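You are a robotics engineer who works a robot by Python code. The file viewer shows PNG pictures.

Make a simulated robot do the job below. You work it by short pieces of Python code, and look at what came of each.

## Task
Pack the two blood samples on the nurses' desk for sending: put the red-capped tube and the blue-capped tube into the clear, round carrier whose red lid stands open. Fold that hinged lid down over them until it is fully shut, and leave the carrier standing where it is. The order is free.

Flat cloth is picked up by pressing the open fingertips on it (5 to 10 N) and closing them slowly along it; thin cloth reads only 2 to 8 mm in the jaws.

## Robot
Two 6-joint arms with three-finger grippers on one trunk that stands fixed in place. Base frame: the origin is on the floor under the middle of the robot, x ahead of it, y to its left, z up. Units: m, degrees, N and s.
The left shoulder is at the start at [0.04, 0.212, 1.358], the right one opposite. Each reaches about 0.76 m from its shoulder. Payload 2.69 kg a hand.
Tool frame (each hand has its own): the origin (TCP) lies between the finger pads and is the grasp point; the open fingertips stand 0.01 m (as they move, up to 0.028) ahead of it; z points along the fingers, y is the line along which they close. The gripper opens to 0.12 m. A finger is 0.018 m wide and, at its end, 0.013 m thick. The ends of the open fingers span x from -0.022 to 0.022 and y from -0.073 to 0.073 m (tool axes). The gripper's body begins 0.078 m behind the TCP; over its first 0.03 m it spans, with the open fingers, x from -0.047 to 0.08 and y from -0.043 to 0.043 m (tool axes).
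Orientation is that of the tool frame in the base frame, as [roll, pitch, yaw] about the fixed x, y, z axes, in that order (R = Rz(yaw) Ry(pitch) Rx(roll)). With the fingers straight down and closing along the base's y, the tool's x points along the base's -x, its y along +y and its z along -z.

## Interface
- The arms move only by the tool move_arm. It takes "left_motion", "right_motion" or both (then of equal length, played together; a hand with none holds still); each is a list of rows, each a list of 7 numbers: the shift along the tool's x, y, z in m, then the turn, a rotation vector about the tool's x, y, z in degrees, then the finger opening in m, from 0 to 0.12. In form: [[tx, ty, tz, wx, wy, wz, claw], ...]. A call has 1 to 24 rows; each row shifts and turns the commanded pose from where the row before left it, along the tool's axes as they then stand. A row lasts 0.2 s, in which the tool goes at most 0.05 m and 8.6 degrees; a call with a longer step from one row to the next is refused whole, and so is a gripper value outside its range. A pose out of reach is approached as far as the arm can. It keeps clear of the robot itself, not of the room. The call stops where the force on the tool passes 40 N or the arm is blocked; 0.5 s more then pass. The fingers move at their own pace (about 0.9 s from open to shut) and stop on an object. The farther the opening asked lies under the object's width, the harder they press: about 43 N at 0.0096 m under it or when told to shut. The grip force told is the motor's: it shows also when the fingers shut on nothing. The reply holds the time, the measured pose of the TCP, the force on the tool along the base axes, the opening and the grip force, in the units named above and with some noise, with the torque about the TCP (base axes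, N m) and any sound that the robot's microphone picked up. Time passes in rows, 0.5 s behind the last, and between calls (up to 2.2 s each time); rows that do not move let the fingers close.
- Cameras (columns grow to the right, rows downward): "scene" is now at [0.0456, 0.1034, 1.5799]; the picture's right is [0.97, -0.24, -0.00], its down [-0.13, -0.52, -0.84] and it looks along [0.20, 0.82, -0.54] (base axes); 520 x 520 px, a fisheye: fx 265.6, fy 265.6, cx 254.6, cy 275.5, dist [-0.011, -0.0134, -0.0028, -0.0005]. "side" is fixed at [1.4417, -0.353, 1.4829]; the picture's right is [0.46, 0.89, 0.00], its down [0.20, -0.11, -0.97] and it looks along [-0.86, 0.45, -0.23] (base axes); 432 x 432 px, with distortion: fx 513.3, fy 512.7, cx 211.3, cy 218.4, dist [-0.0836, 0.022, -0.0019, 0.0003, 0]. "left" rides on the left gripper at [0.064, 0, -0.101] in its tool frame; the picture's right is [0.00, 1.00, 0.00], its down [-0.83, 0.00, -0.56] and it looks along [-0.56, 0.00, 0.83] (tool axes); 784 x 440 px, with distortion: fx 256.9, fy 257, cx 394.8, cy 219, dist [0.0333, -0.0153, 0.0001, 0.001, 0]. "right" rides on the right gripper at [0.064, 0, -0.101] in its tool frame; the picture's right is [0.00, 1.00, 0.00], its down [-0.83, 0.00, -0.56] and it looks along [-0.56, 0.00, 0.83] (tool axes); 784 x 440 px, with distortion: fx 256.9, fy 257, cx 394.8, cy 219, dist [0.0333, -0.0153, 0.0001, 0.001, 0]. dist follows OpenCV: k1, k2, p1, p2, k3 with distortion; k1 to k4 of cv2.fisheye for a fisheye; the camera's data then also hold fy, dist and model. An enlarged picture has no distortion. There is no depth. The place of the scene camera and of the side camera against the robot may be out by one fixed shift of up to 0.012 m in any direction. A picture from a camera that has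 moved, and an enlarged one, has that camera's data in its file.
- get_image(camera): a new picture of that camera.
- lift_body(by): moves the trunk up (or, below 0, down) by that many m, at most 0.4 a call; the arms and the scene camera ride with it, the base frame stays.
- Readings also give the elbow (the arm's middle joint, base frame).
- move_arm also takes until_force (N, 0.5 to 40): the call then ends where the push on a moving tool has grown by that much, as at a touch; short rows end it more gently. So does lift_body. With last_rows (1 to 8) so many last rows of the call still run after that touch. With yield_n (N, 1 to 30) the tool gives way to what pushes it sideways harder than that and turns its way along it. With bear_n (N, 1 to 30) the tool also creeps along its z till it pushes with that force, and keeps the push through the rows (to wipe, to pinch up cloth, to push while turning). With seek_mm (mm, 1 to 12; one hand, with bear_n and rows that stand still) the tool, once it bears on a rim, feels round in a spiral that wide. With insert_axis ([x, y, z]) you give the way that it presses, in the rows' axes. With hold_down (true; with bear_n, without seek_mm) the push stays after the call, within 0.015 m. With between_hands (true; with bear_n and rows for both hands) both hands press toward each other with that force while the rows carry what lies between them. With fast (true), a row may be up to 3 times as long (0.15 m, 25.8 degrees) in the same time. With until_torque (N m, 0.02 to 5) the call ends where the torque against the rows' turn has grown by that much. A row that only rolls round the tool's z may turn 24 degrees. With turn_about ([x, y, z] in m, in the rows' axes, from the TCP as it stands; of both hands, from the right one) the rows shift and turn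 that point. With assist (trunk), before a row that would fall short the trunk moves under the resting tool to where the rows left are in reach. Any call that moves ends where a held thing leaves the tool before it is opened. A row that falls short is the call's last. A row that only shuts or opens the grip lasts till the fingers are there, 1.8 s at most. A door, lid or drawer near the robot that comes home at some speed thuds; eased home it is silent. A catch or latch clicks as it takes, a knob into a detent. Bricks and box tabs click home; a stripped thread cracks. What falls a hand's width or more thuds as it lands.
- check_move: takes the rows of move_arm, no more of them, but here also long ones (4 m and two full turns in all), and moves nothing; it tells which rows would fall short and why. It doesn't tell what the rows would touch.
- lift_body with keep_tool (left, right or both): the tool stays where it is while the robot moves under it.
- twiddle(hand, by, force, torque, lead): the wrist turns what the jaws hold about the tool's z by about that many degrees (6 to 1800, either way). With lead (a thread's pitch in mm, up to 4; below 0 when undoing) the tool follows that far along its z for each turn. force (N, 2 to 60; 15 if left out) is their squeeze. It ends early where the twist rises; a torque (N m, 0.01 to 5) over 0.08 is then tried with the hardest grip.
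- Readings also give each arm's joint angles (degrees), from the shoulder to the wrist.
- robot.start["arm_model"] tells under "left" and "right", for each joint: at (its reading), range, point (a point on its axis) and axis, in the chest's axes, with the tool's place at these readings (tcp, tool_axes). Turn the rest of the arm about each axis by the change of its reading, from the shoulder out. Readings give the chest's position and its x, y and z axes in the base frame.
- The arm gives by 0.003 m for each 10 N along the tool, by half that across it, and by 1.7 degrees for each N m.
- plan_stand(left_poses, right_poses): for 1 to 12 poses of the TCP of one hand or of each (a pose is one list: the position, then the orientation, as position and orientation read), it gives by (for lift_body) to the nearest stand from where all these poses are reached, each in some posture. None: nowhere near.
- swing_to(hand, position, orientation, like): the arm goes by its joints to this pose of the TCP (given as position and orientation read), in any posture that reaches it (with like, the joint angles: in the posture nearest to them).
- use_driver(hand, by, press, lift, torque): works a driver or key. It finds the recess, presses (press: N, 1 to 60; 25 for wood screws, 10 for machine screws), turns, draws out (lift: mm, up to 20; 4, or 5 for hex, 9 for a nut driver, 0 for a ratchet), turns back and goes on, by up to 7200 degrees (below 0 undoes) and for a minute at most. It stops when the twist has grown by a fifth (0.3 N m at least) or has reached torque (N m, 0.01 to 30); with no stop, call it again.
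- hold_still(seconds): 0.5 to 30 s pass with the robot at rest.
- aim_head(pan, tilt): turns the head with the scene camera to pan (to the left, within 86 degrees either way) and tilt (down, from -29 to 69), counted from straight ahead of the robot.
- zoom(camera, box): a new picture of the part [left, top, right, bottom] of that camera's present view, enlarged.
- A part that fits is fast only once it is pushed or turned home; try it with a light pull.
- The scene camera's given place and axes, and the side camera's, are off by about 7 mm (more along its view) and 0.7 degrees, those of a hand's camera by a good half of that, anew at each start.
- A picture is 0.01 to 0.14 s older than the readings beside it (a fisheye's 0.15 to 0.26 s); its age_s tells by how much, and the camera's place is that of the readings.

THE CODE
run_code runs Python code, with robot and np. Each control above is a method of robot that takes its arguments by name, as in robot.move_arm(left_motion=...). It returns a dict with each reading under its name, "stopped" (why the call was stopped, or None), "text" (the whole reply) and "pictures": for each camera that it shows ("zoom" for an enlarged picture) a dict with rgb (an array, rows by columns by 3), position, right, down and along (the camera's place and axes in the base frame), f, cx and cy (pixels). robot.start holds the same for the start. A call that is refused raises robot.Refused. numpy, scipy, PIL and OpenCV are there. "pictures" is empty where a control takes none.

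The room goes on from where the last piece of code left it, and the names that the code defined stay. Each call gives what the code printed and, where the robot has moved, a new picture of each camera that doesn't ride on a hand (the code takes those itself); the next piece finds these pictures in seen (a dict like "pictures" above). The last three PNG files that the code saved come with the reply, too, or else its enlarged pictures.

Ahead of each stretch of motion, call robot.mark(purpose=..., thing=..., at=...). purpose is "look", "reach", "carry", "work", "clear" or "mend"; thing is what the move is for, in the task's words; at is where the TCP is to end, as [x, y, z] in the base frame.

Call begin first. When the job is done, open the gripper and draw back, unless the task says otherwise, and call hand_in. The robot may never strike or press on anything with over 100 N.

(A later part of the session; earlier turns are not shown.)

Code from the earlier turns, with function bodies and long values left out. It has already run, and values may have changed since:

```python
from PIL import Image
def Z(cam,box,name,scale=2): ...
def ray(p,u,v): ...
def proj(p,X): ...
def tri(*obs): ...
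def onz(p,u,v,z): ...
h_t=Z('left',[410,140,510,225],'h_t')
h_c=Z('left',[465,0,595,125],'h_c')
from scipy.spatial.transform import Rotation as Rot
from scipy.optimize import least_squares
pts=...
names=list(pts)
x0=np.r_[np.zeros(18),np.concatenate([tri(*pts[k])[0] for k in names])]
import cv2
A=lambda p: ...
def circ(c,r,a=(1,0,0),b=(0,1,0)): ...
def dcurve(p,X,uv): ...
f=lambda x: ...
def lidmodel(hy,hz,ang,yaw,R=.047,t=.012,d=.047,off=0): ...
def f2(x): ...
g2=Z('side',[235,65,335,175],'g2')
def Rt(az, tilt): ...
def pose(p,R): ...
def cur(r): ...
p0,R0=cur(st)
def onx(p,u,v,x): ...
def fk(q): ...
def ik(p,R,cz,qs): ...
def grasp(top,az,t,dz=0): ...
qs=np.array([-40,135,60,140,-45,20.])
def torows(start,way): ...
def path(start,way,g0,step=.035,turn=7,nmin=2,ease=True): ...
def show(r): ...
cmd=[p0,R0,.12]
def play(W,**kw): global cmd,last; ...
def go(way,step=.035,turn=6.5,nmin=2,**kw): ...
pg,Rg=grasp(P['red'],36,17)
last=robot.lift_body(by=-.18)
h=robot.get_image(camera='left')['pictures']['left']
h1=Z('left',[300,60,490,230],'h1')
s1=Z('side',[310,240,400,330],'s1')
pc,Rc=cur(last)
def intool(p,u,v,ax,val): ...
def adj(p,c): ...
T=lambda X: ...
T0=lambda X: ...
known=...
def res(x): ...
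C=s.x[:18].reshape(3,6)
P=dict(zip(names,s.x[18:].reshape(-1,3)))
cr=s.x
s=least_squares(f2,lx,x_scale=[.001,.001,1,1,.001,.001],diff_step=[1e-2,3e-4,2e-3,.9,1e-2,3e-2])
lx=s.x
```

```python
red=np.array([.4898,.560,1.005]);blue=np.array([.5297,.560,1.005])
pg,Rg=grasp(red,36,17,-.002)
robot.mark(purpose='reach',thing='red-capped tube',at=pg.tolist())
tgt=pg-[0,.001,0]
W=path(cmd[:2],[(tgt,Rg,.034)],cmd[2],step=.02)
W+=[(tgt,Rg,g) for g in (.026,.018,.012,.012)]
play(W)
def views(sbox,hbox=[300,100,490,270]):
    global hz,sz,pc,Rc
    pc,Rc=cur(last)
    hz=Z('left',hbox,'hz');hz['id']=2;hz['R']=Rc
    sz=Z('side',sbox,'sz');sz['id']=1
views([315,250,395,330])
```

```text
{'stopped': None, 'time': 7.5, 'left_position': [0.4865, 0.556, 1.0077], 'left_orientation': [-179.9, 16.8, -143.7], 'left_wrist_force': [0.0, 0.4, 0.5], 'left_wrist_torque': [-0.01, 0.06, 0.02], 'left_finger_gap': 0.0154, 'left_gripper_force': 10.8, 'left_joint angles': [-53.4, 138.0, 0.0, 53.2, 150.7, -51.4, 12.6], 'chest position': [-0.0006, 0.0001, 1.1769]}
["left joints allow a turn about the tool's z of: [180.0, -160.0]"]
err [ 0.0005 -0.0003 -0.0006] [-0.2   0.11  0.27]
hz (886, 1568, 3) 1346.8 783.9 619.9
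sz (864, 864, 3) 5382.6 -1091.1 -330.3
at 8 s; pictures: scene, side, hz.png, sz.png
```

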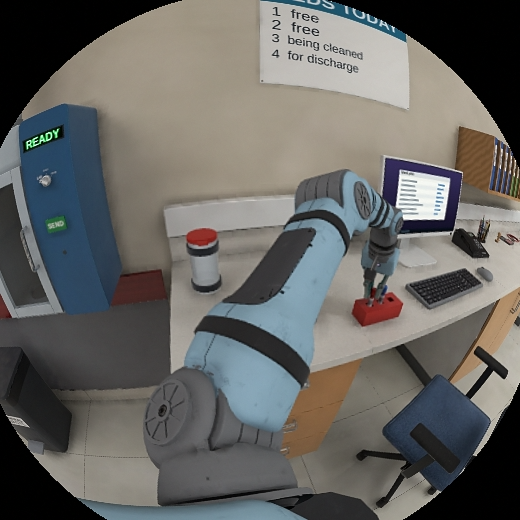

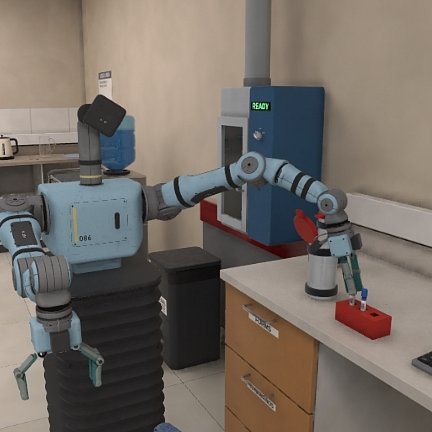

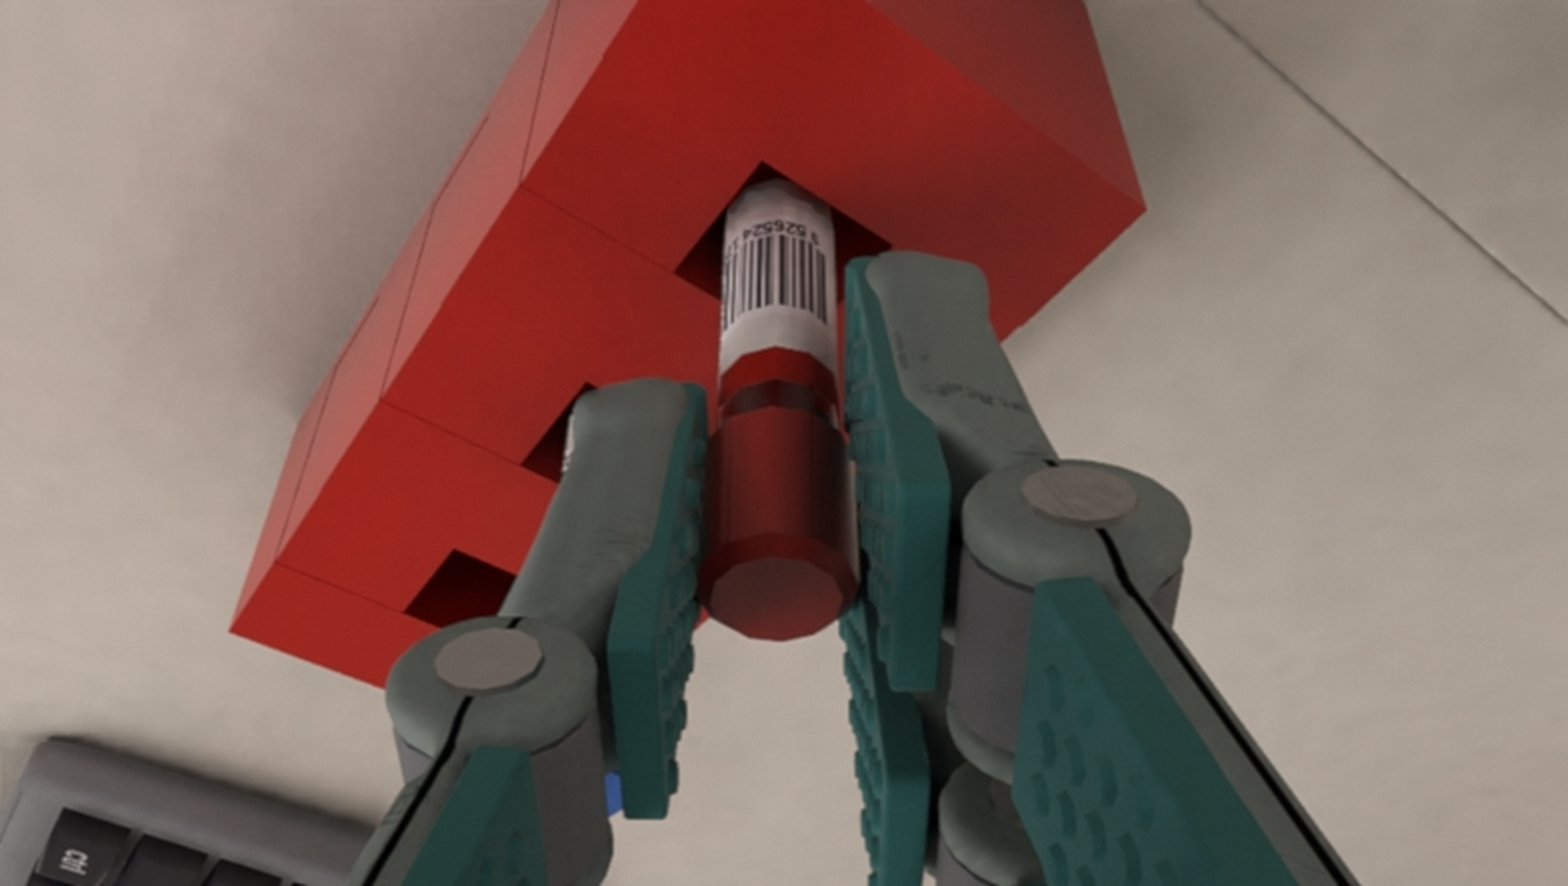

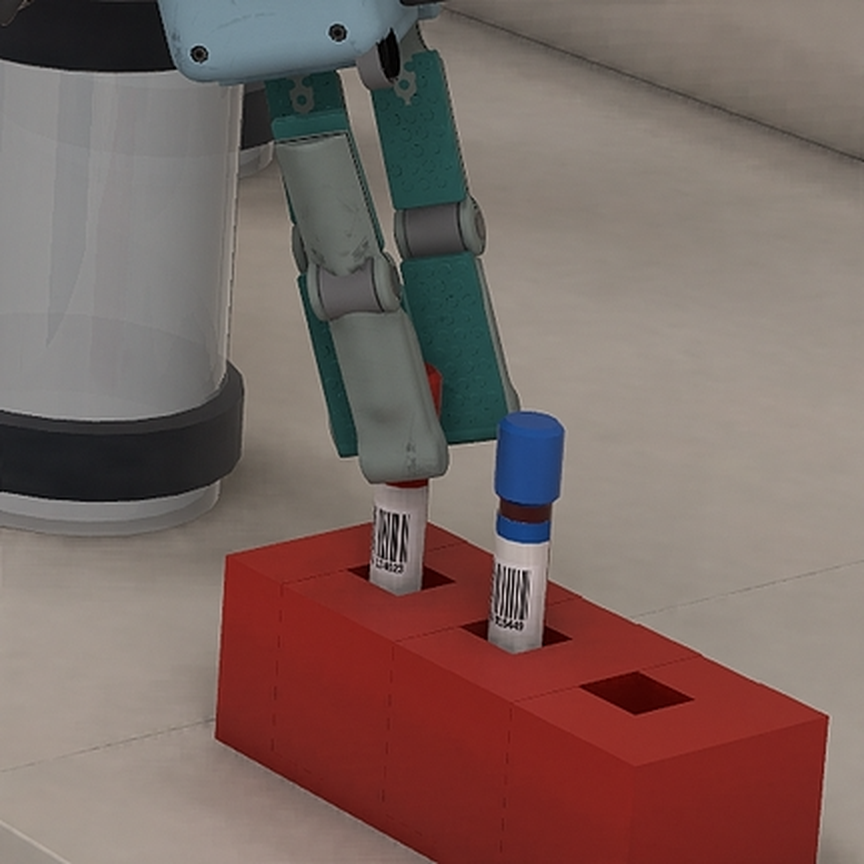

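```python
for uv,x in (((962,520),.022),((1190,530),.022),((387,695),.009),((597,680),.009)): print(intool(A(hz),*uv,0,x))
print('cap top',intool(A(hz),777,598,1,0))
cc=np.array([.2998,.6095])
W=path(cmd[:2],[(cmd[0]+[0,0,.058],Rg,.012),(cmd[0]+[0,0,.075],Rg,.012),([.425,.583,1.185],Rt(24,14),.012),([.315,.607,1.197],Rt(0,8),.012)],.012,step=.025,turn=5)
q=qs
for p,R,_ in W+[([.301,.607,1.1],Rt(0,3),0),([.301,.607,1.015],Rt(0,3),0),([.301,.607,1.015],Rt(0,1),0)]:
    q,e=ik(p,R,1.177,q);print(np.round(p,3),q.round(0),round(e,1))
ck=robot.check_move(left_motion=torows(cmd[:2],W))['text'];print(ck)
if ck.startswith('every'):
    robot.mark(purpose='carry',thing='red-capped tube',at=[.301,.607,1.015])
    play(W)
    views([275,160,395,280],[270,50,520,270])
```

```text
[ 0.022   0.0139 -0.0268]
[ 0.022   0.0284 -0.0282]
[ 0.009  -0.0256 -0.0283]
[ 0.009  -0.0111 -0.0266]
cap top [-0.1005  0.      0.1543]
[0.486 0.556 1.018] [-52. 138.  53. 150. -53.  12.] 0.0
[0.486 0.556 1.031] [-51. 138.  52. 150. -55.  12.] 0.0
[0.486 0.556 1.047] [-49. 139.  51. 150. -57.  12.] 0.0
[0.486 0.556 1.065] [-48. 139.  48. 150. -60.  11.] 0.0
[0.486 0.556 1.086] [-48. 140.  45. 151. -64.   9.] 0.0
[0.482 0.558 1.109] [-47. 141.  40. 153. -70.   5.] 0.0
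[0.472 0.563 1.133] [-47. 141.  34. 154. -76.  -0.] 0.0
[0.458 0.57  1.157] [-46. 140.  28. 155. -83.  -6.] 0.0
[0.441 0.577 1.175] [-46. 139.  22. 155. -89. -12.] 0.0
[0.425 0.583 1.185] [-44. 138.  21. 154. -91. -15.] 0.0
[0.409 0.588 1.189] [-42. 137.  21. 153. -93. -21.] 0.0
[0.391 0.592 1.192] [-38. 135.  24. 150. -94. -26.] 0.0
[0.373 0.596 1.194] [-34. 133.  27. 147. -95. -30.] 0.0
[0.355 0.6   1.196] [-29. 132.  31. 143. -96. -33.] 0.0
[0.339 0.603 1.197] [-25. 130.  33. 140. -97. -36.] 0.0
[0.325 0.605 1.197] [-22. 129.  35. 137. -98. -38.] 0.0
[0.315 0.607 1.197] [-20. 128.  37. 135. -99. -40.] 0.0
[0.301 0.607 1.1  ] [-10. 115.  60. 118. -91. -27.] 0.0
[0.301 0.607 1.015] [ -6. 102.  69. 105. -86. -21.] 0.0
[0.301 0.607 1.015] [-13. 106.  67. 110. -83. -22.] 0.0
every row is in reach
{'stopped': None, 'time': 11.6, 'left_position': [0.3143, 0.6085, 1.1979], 'left_orientation': [179.9, 8.1, -179.9], 'left_wrist_force': [-0.1, 0.4, -0.5], 'left_wrist_torque': [-0.01, -0.01, 0.01], 'left_finger_gap': 0.0154, 'left_gripper_force': 10.0, 'left_joint angles': [-19.2, 127.6, 0.0, 38.0, 134.6, -98.2, -39.2], 'chest position': [-0.0004, 0.0001, 1.1769]}
["left joints allow a turn about the tool's z of: [130.0, -210.0]"]
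err [-0.0007  0.0015  0.0009] [ 0.1  -0.1   0.11]
hz (886, 1568, 3) 1045.0 784.3 679.9
sz (864, 864, 3) 3630.6 -450.5 419.7
at 12 s; pictures: scene, side, hz.png, sz.png
```

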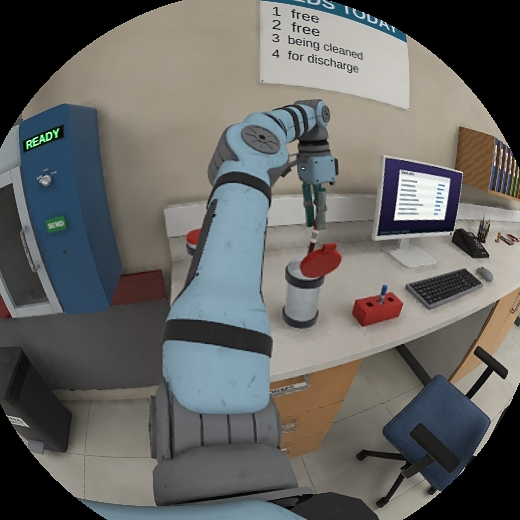

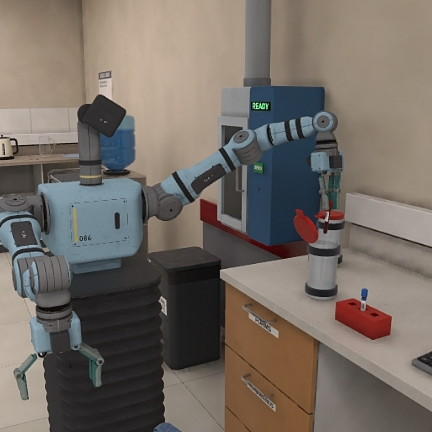

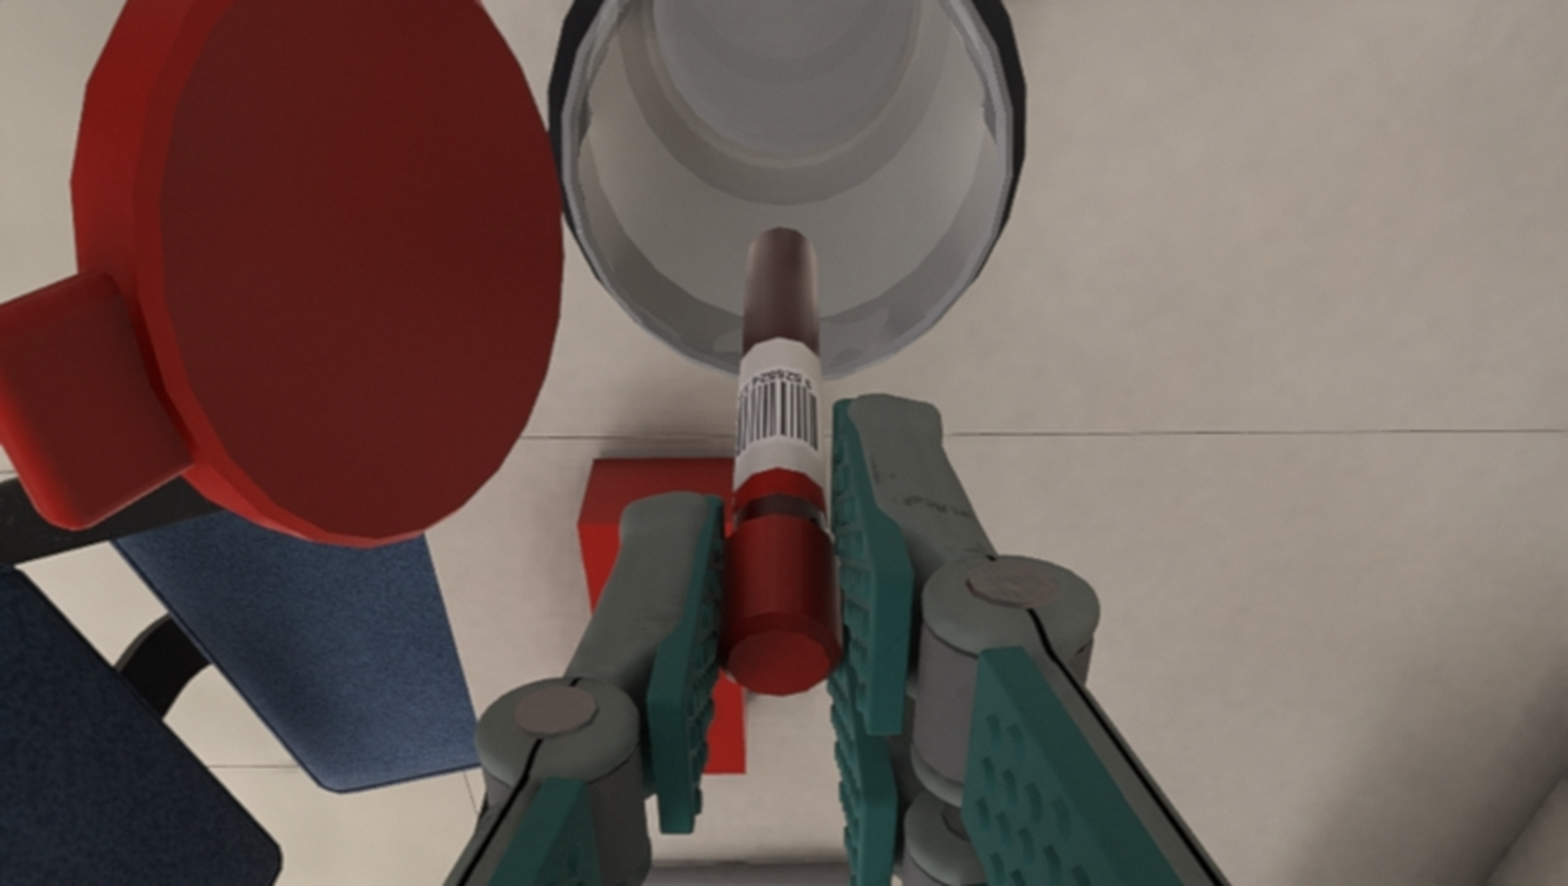

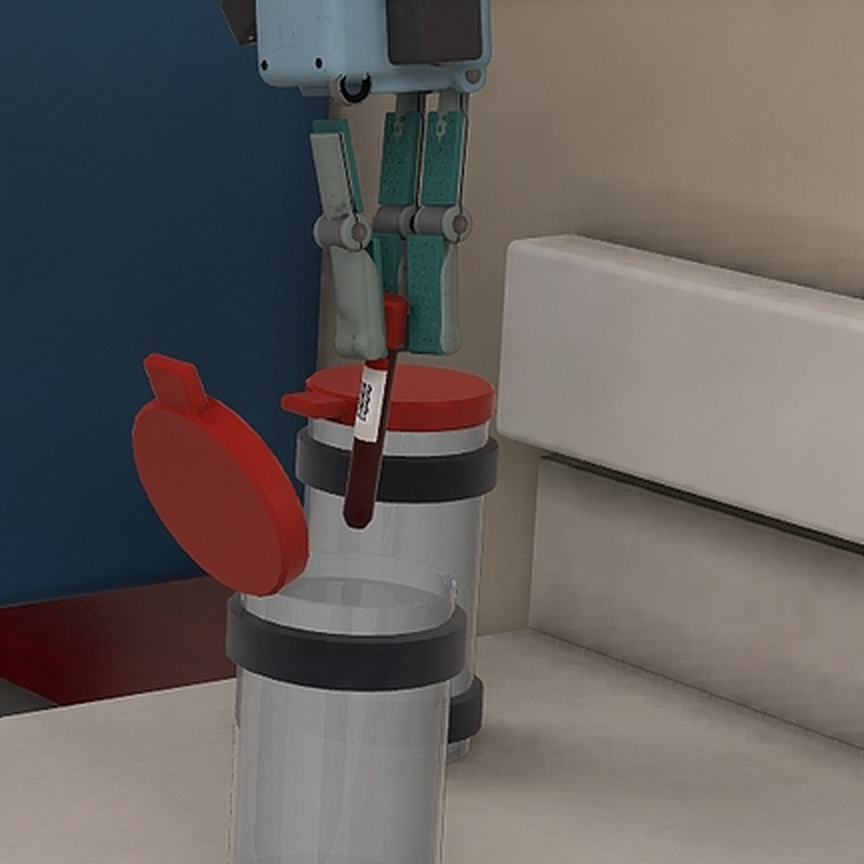

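```python
bot=intool(A(sz),358,527,1,0.001);top=intool(A(sz),396,296,1,0.001);print(bot,top,np.linalg.norm(bot-top),T(bot))
print(Rc.inv().apply(tri((A(sz),358,526),(A(hz),780,250))[0]-pc),Rc.inv().apply(tri((A(sz),396,296),(A(hz),779,662))[0]-pc))
h2=Z('left',[310,5,480,160],'h2');h2['id']=2;h2['R']=Rc
im=h2['rgb'].copy()
for X in [circ(cr[:3],cr[3]),circ([cr[0],cr[1],.905],.041)]:
    cv2.polylines(im,[proj(A(h2),X).round().astype(np.int32)],True,(0,255,0),1)
Image.fromarray(im).save('h2.png')
s2=Z('scene',[260,150,370,330],'s2')
```

```text
[0.0241 0.001  0.1011] [-0.0056  0.001   0.0044] 0.1011581929455049 [0.30468324 0.60965967 1.09441477]
[0.02288505 0.00023947 0.10047844] [-0.00551884  0.00058146  0.00452375]
h2 (886, 1568, 3) 1497.8 783.7 1228.9
s2 (1040, 1040, 3) 1335.2 165.5 741.7
at 12 s; pictures: h2.png, s2.png
```

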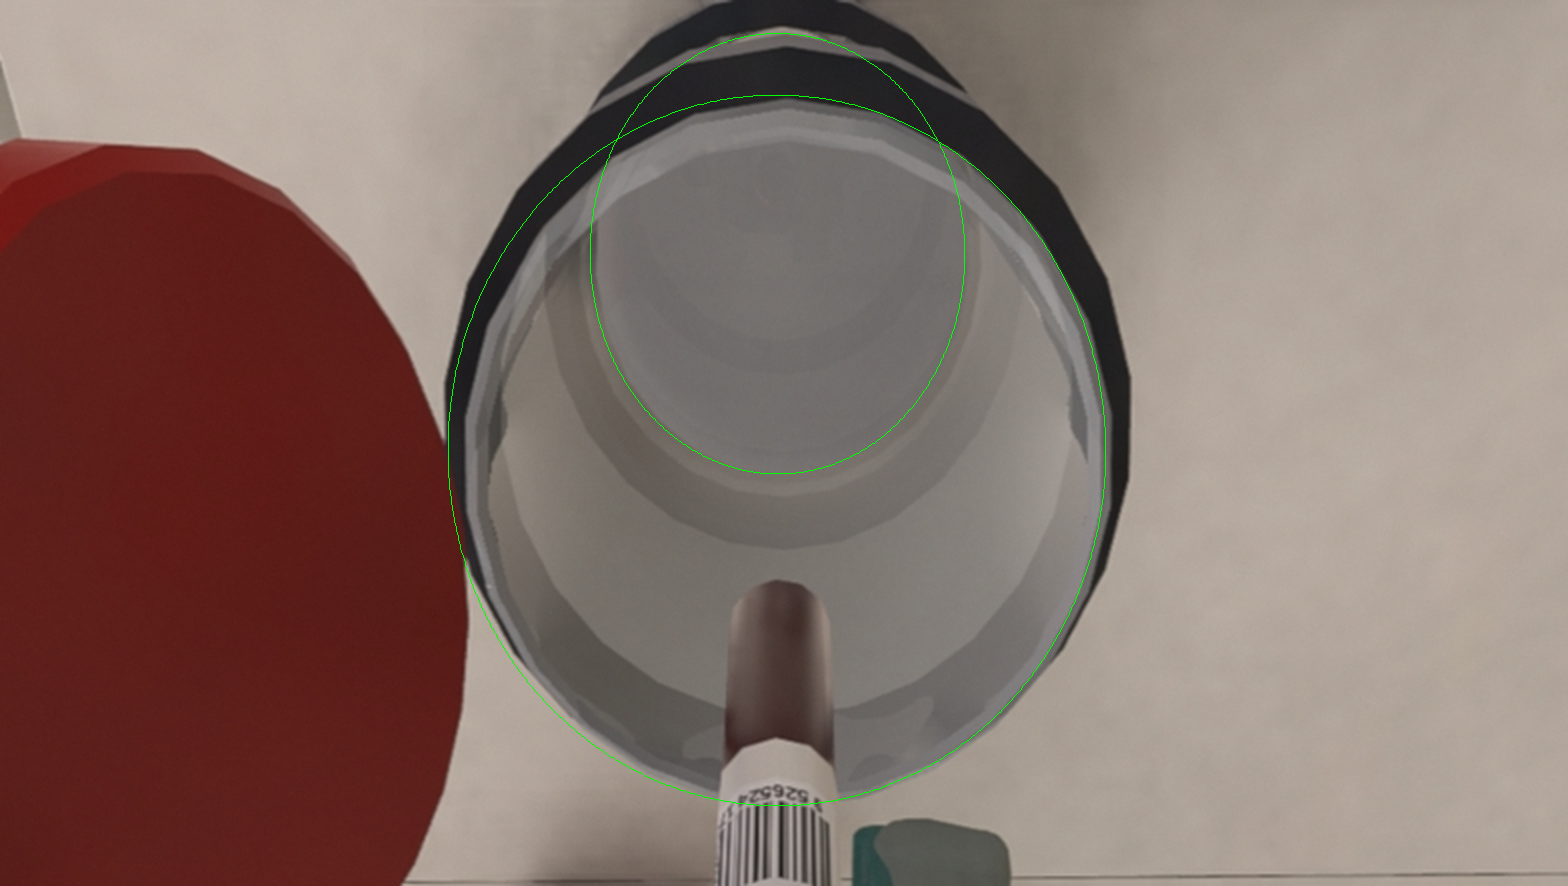

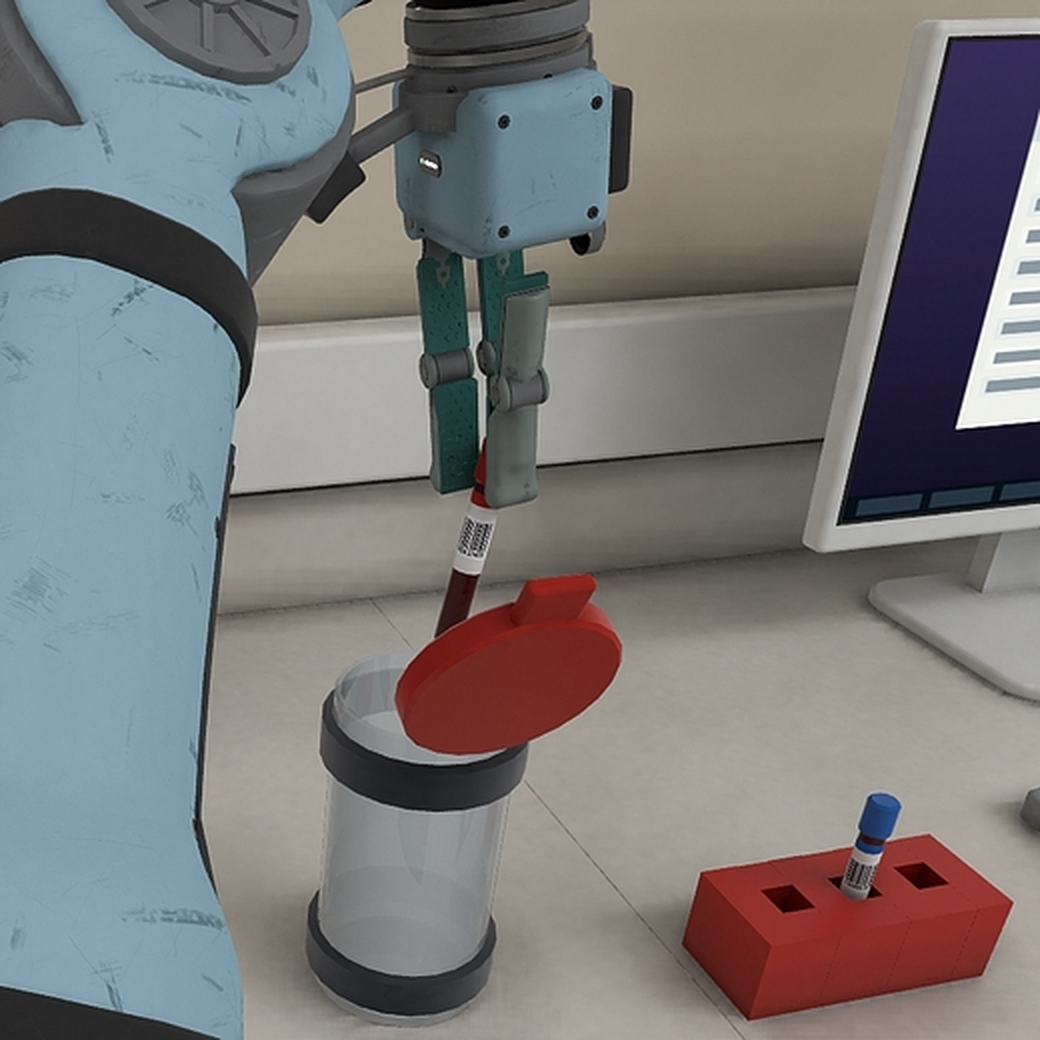

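```python
cc=np.array([.2997,.6105])
Rin=Rt(0,2.5)
go([([.3075,.607,1.135],Rt(0,4.5),.012),([.302,.6072,1.09],Rin,.012),([.3015,.6072,1.06],Rin,.012)],step=.025)
views([275,190,385,305],[230,60,560,330])
```

```text
{'stopped': None, 'time': 13.5, 'left_position': [0.3022, 0.6083, 1.0587], 'left_orientation': [-179.8, 2.5, 180.0], 'left_wrist_force': [0.1, 0.0, -0.3], 'left_wrist_torque': [0.01, -0.02, -0.01], 'left_finger_gap': 0.0154, 'left_gripper_force': 10.8, 'left_joint angles': [-10.0, 110.0, 0.0, 64.3, 113.4, -87.2, -24.1], 'chest position': [-0.0005, 0.0005, 1.1769]}
["left joints allow a turn about the tool's z of: [140.0, -190.0]"]
err [ 0.0007  0.0011 -0.0013] [-0.2  -0.   -0.01]
hz (886, 1568, 3) 851.2 784.7 521.7
sz (864, 864, 3) 3806.6 -456.1 212.5
at 14 s; pictures: scene, side, hz.png, sz.png
```

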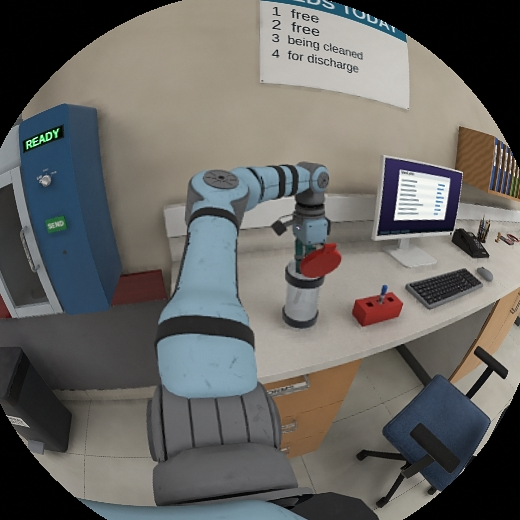

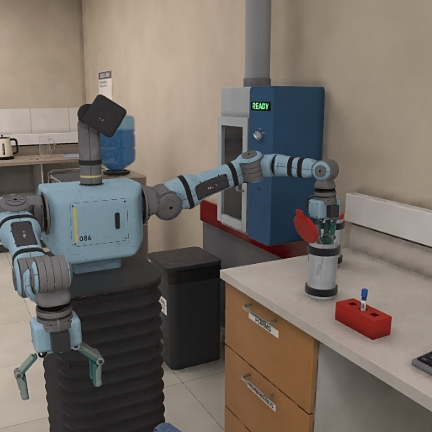

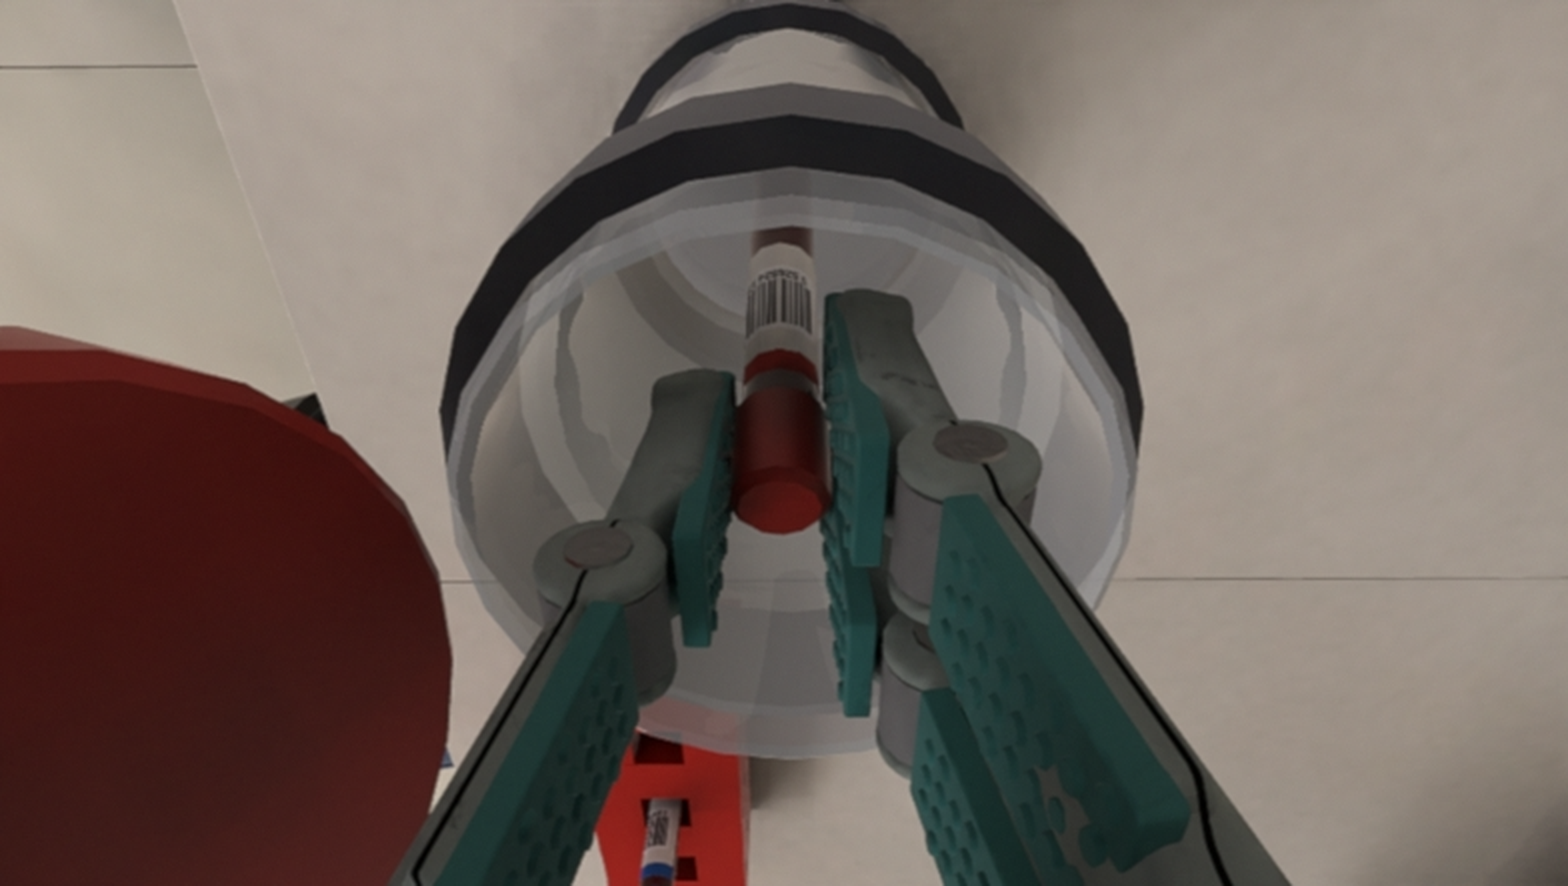

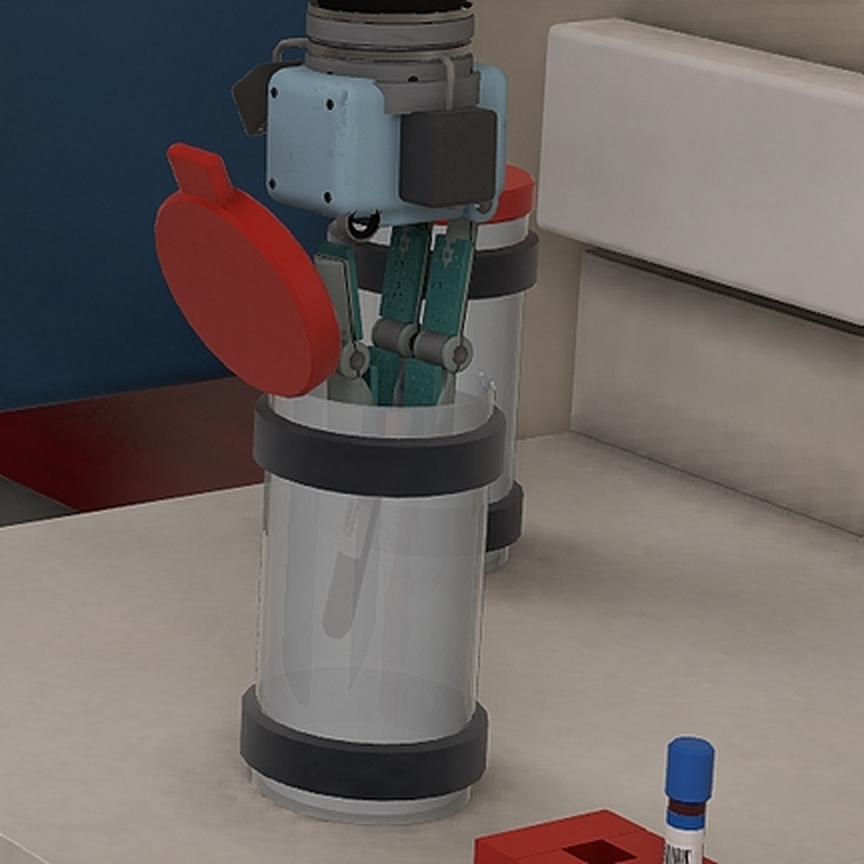

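```python
for uv in ((790,226),(790,738),(470,480),(1120,480)): print(onz(A(hz),*uv,1.070))
go([([.3027,.6072,1.016],Rin,.012)],step=.01,until_force=3)
views([275,190,385,305],[180,60,610,400])
```

```text
[0.2606 0.6111 1.07  ]
[0.3417 0.6111 1.07  ]
[0.2922 0.5707 1.07  ]
[0.2923 0.6526 1.07  ]
{'stopped': None, 'time': 15.7, 'left_position': [0.3038, 0.608, 1.0148], 'left_orientation': [-179.8, 2.5, 180.0], 'left_wrist_force': [0.3, 0.3, -0.2], 'left_wrist_torque': [0.03, 0.01, -0.03], 'left_finger_gap': 0.0154, 'left_gripper_force': 9.9, 'left_joint angles': [-11.0, 104.9, 0.0, 67.5, 109.0, -83.3, -21.9], 'chest position': [-0.0005, 0.0004, 1.1769]}
["left joints allow a turn about the tool's z of: [150.0, -190.0]"]
err [ 0.0011  0.0008 -0.0012] [-0.2  -0.   -0.01]
hz (886, 1568, 3) 677.8 785.1 415.5
sz (864, 864, 3) 3806.6 -456.1 212.5
at 16 s; pictures: scene, side, hz.png, sz.png
```

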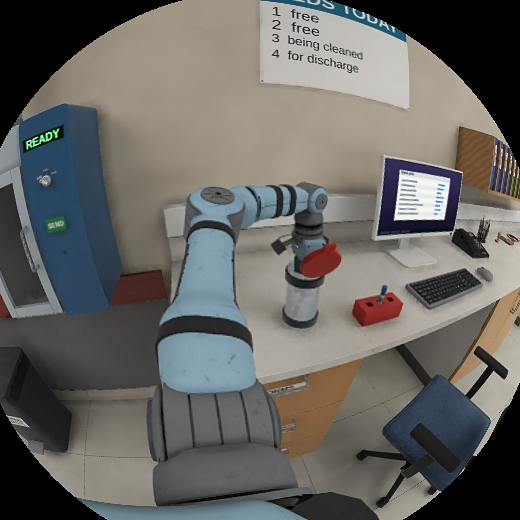

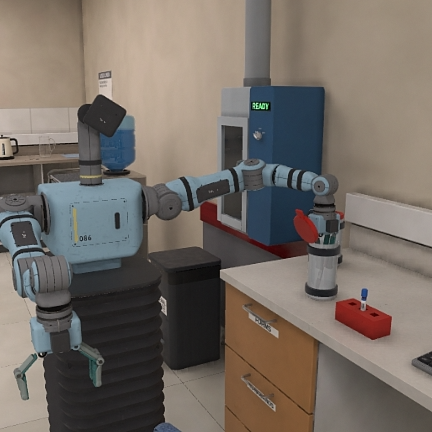

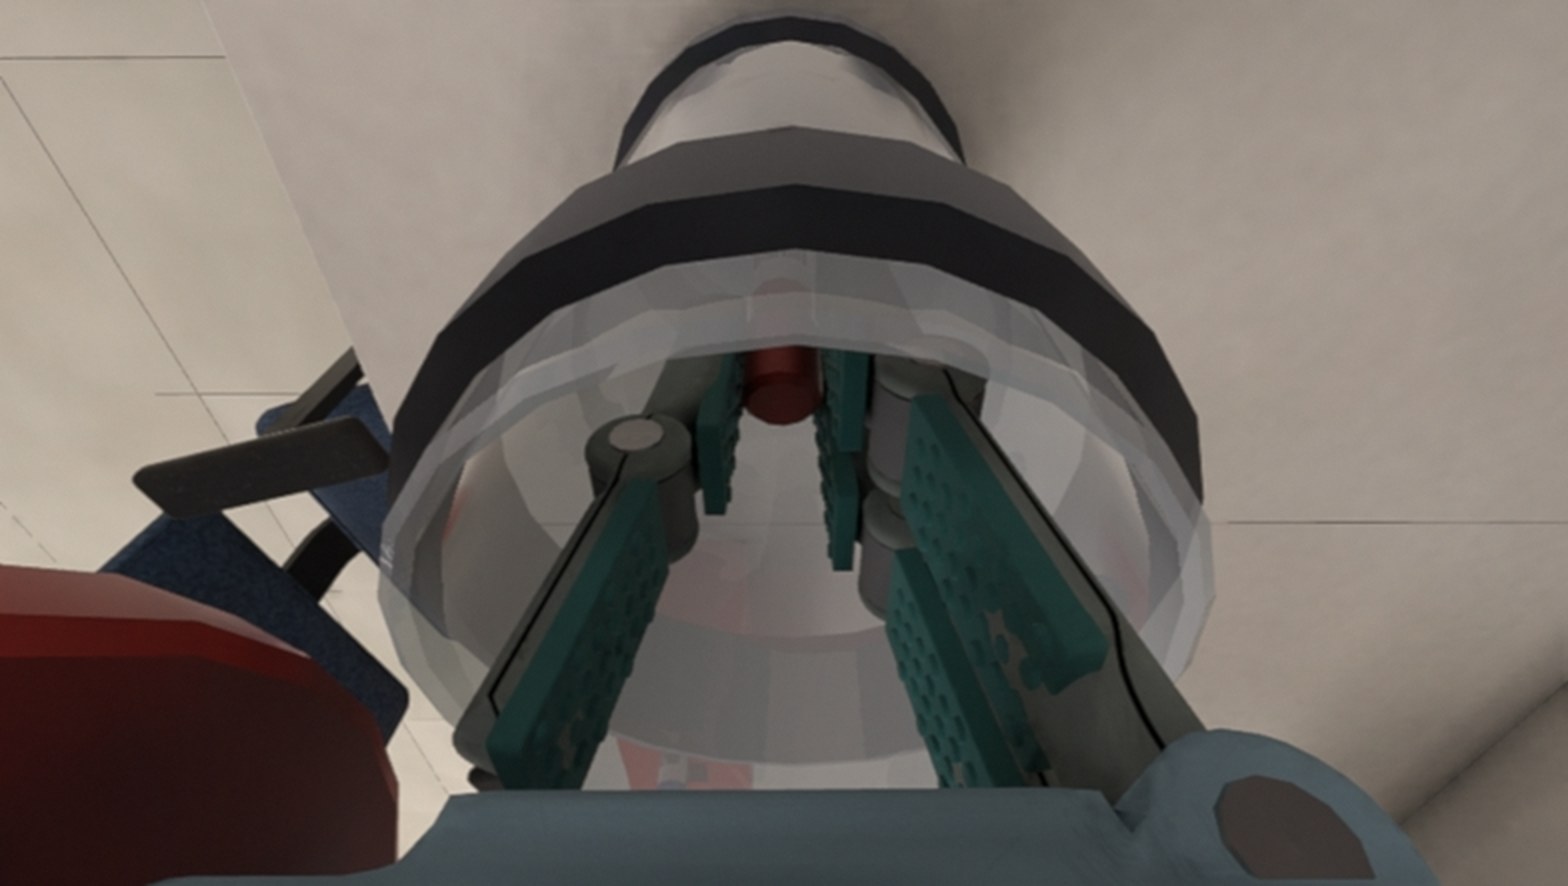

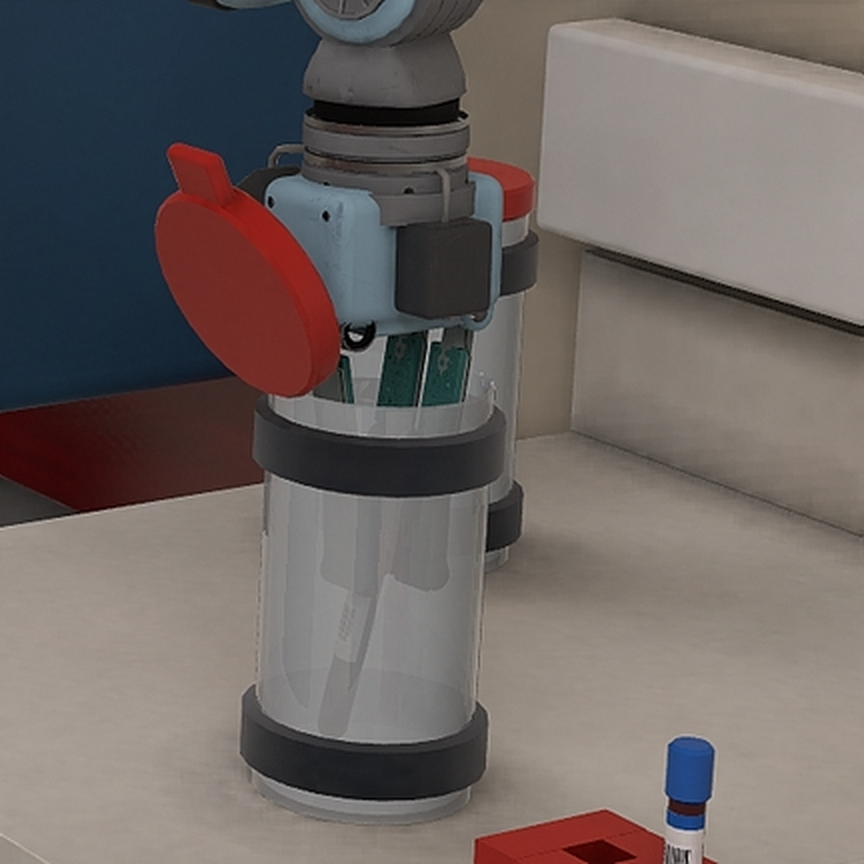

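```python
up=np.array([.3015,.6072,1.13])
robot.mark(purpose='clear',thing='red-capped tube',at=up.tolist())
W=[(cmd[0],Rin,.022)]*3+path(cmd[:2],[([.3005,.6072,1.065],Rin,.022),(up,Rin,.022)],.022,step=.022)
play(W)
views([275,190,385,305],[260,10,530,240])
```

```text
{'stopped': None, 'time': 18.5, 'left_position': [0.3007, 0.607, 1.1294], 'left_orientation': [-179.7, 2.5, 180.0], 'left_wrist_force': [-0.4, 0.7, -0.2], 'left_wrist_torque': [-0.01, 0.0, -0.02], 'left_finger_gap': 0.0223, 'left_gripper_force': 0.0, 'left_joint angles': [-13.8, 119.8, 0.0, 53.9, 123.7, -93.3, -30.8], 'chest position': [-0.0005, 0.0002, 1.1769]}
["left joints allow a turn about the tool's z of: [140.0, -200.0]"]
err [-0.0008 -0.0002 -0.0006] [-0.3  -0.   -0.01]
hz (886, 1568, 3) 1004.2 784.5 805.1
sz (864, 864, 3) 3806.6 -456.1 212.5
at 18 s; pictures: scene, side, hz.png, sz.png
```

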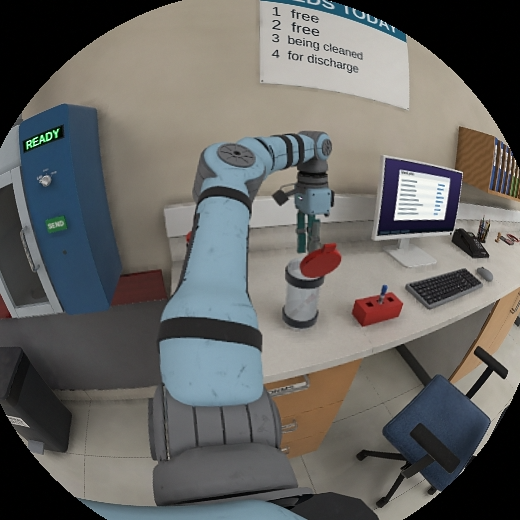

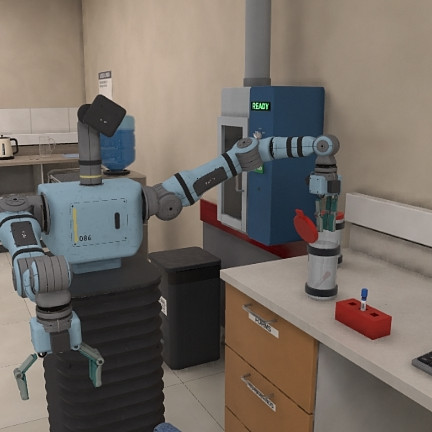

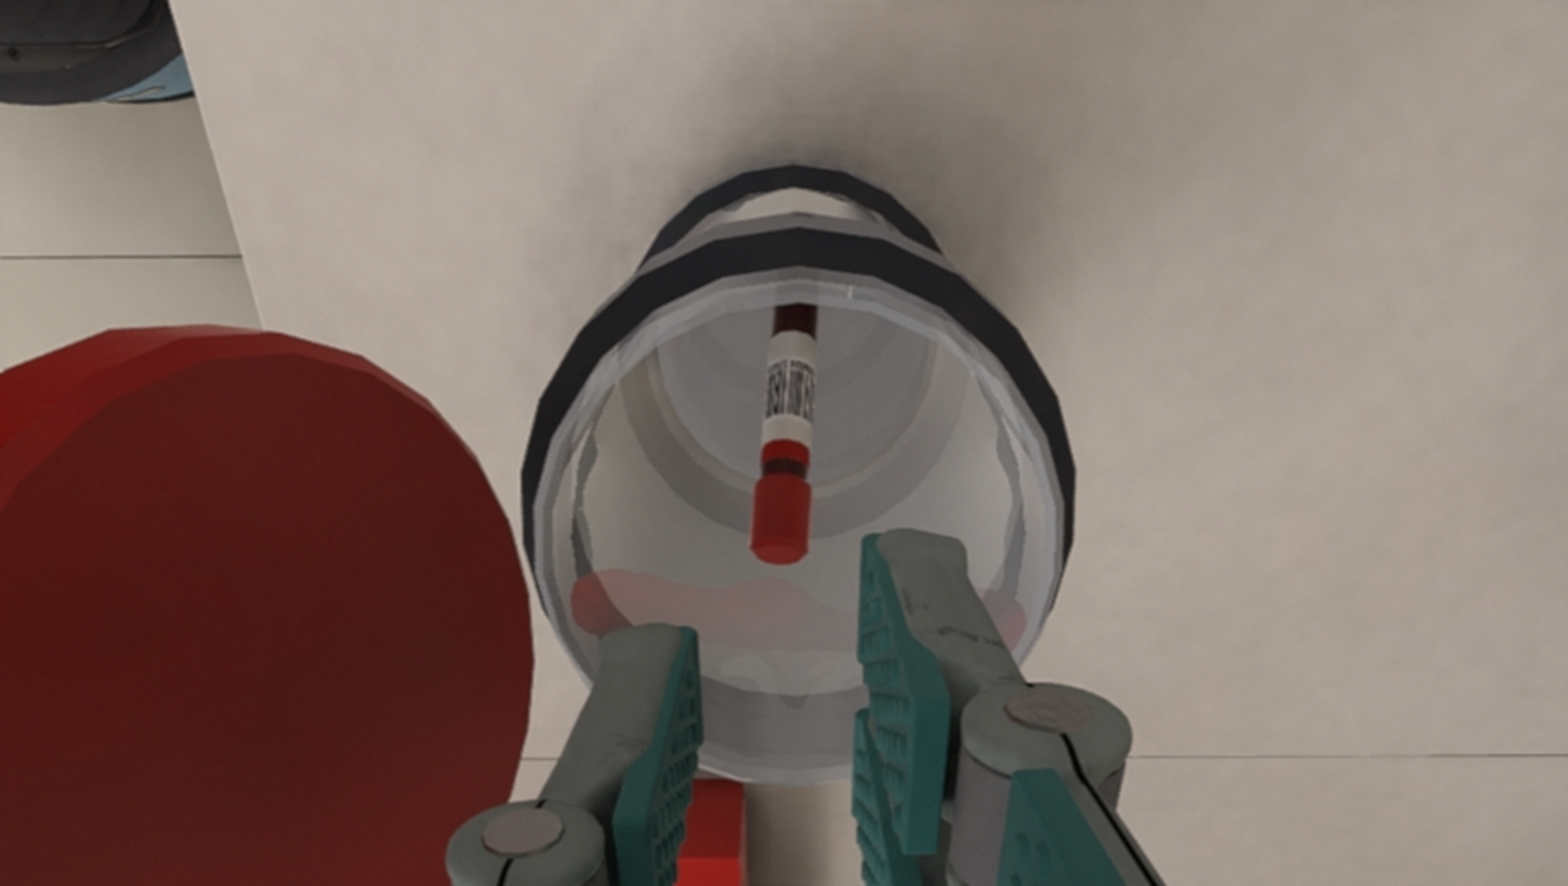

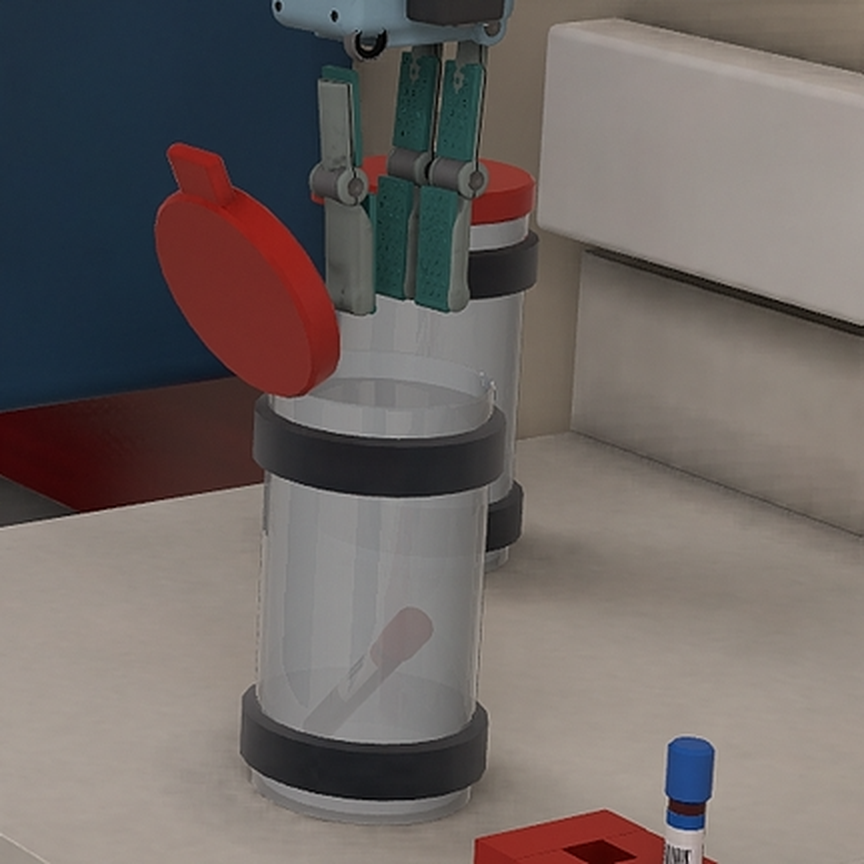

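```python
print('red cap',tri((A(hz),780,553),(A(sz),421,618)),'red mid',tri((A(hz),793,345),(A(sz),349,697)))
pg,Rg=grasp(blue,36,22,-.0005);tgt=pg+[.0005,-.0005,0]
W=path(cmd[:2],[([.42,.592,1.142],Rt(18,14),.032),(tgt+[-.004,.001,.06],Rg,.036),(tgt,Rg,.034)],cmd[2],step=.028,turn=5.5)
ck=robot.check_move(left_motion=torows(cmd[:2],W))['text'];print(len(W),ck)
q=qs
for p,R,_ in W:
    q,e=ik(p,R,1.177,q);print(np.round(p,3),q.round(0),round(e,1),(p+R.apply([.07,0,-.1])).round(3))
if ck.startswith('every'):
    robot.mark(purpose='reach',thing='blue-capped tube',at=tgt.tolist())
    play(W+[(tgt,Rg,g) for g in (.028,.019,.012,.012)])
    views([315,250,395,330])
```

```text
red cap (array([0.3328, 0.6074, 0.9819]), [0.0009, 0.0009]) red mid (array([0.2918, 0.6096, 0.9352]), [0.0007, 0.0007])
15 every row is in reach
[0.313 0.607 1.133] [-16. 121.  52. 126. -92. -30.] 0.0 [0.237 0.604 1.228]
[0.329 0.605 1.136] [-20. 124.  49. 131. -90. -29.] 0.0 [0.251 0.6   1.23 ]
[0.348 0.603 1.139] [-25. 126.  46. 135. -88. -28.] 0.0 [0.267 0.593 1.23 ]
[0.369 0.601 1.141] [-29. 128.  43. 140. -86. -26.] 0.0 [0.286 0.585 1.229]
[0.392 0.597 1.142] [-33. 131.  40. 145. -83. -22.] 0.0 [0.307 0.576 1.226]
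[0.416 0.593 1.142] [-37. 133.  38. 148. -81. -19.] 0.0 [0.328 0.566 1.223]
[0.44  0.587 1.139] [-42. 135.  35. 152. -78. -15.] 0.0 [0.352 0.553 1.217]
[0.467 0.578 1.128] [-47. 138.  33. 155. -75. -10.] 0.0 [0.38  0.538 1.203]
[0.492 0.569 1.111] [-51. 141.  33. 157. -70.  -4.] 0.0 [0.406 0.522 1.183]
[0.511 0.561 1.092] [-54. 142.  35. 158. -65.   2.] 0.0 [0.426 0.508 1.162]
[0.52  0.557 1.073] [-55. 143.  39. 156. -59.   8.] 0.0 [0.437 0.498 1.141]
[0.523 0.557 1.056] [-56. 143.  42. 156. -56.  10.] 0.0 [0.44  0.496 1.122]
[0.524 0.556 1.038] [-57. 142.  43. 156. -53.  10.] 0.0 [0.442 0.496 1.104]
[0.525 0.556 1.021] [-59. 142.  44. 157. -51.  10.] 0.0 [0.442 0.496 1.088]
[0.525 0.556 1.009] [-60. 142.  45. 157. -49.  11.] 0.0 [0.443 0.496 1.076]
{'stopped': None, 'time': 23.3, 'left_position': [0.5254, 0.5564, 1.0068], 'left_orientation': [-179.9, 21.7, -144.0], 'left_wrist_force': [0.0, 0.0, 0.2], 'left_wrist_torque': [0.02, 0.03, 0.0], 'left_finger_gap': 0.0155, 'left_gripper_force': 9.7, 'left_joint angles': [-61.0, 142.3, 0.0, 43.7, 157.7, -49.4, 10.2], 'chest position': [-0.0006, 0.0001, 1.1769]}
["left joints allow a turn about the tool's z of: [180.0, -160.0]"]
err [ 0.      0.0004 -0.0025] [-0.25  0.19 -0.04]
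hz (886, 1568, 3) 1346.8 783.9 619.9
sz (864, 864, 3) 5382.6 -1091.1 -330.3
at 23 s; pictures: scene, side, hz.png, sz.png
```

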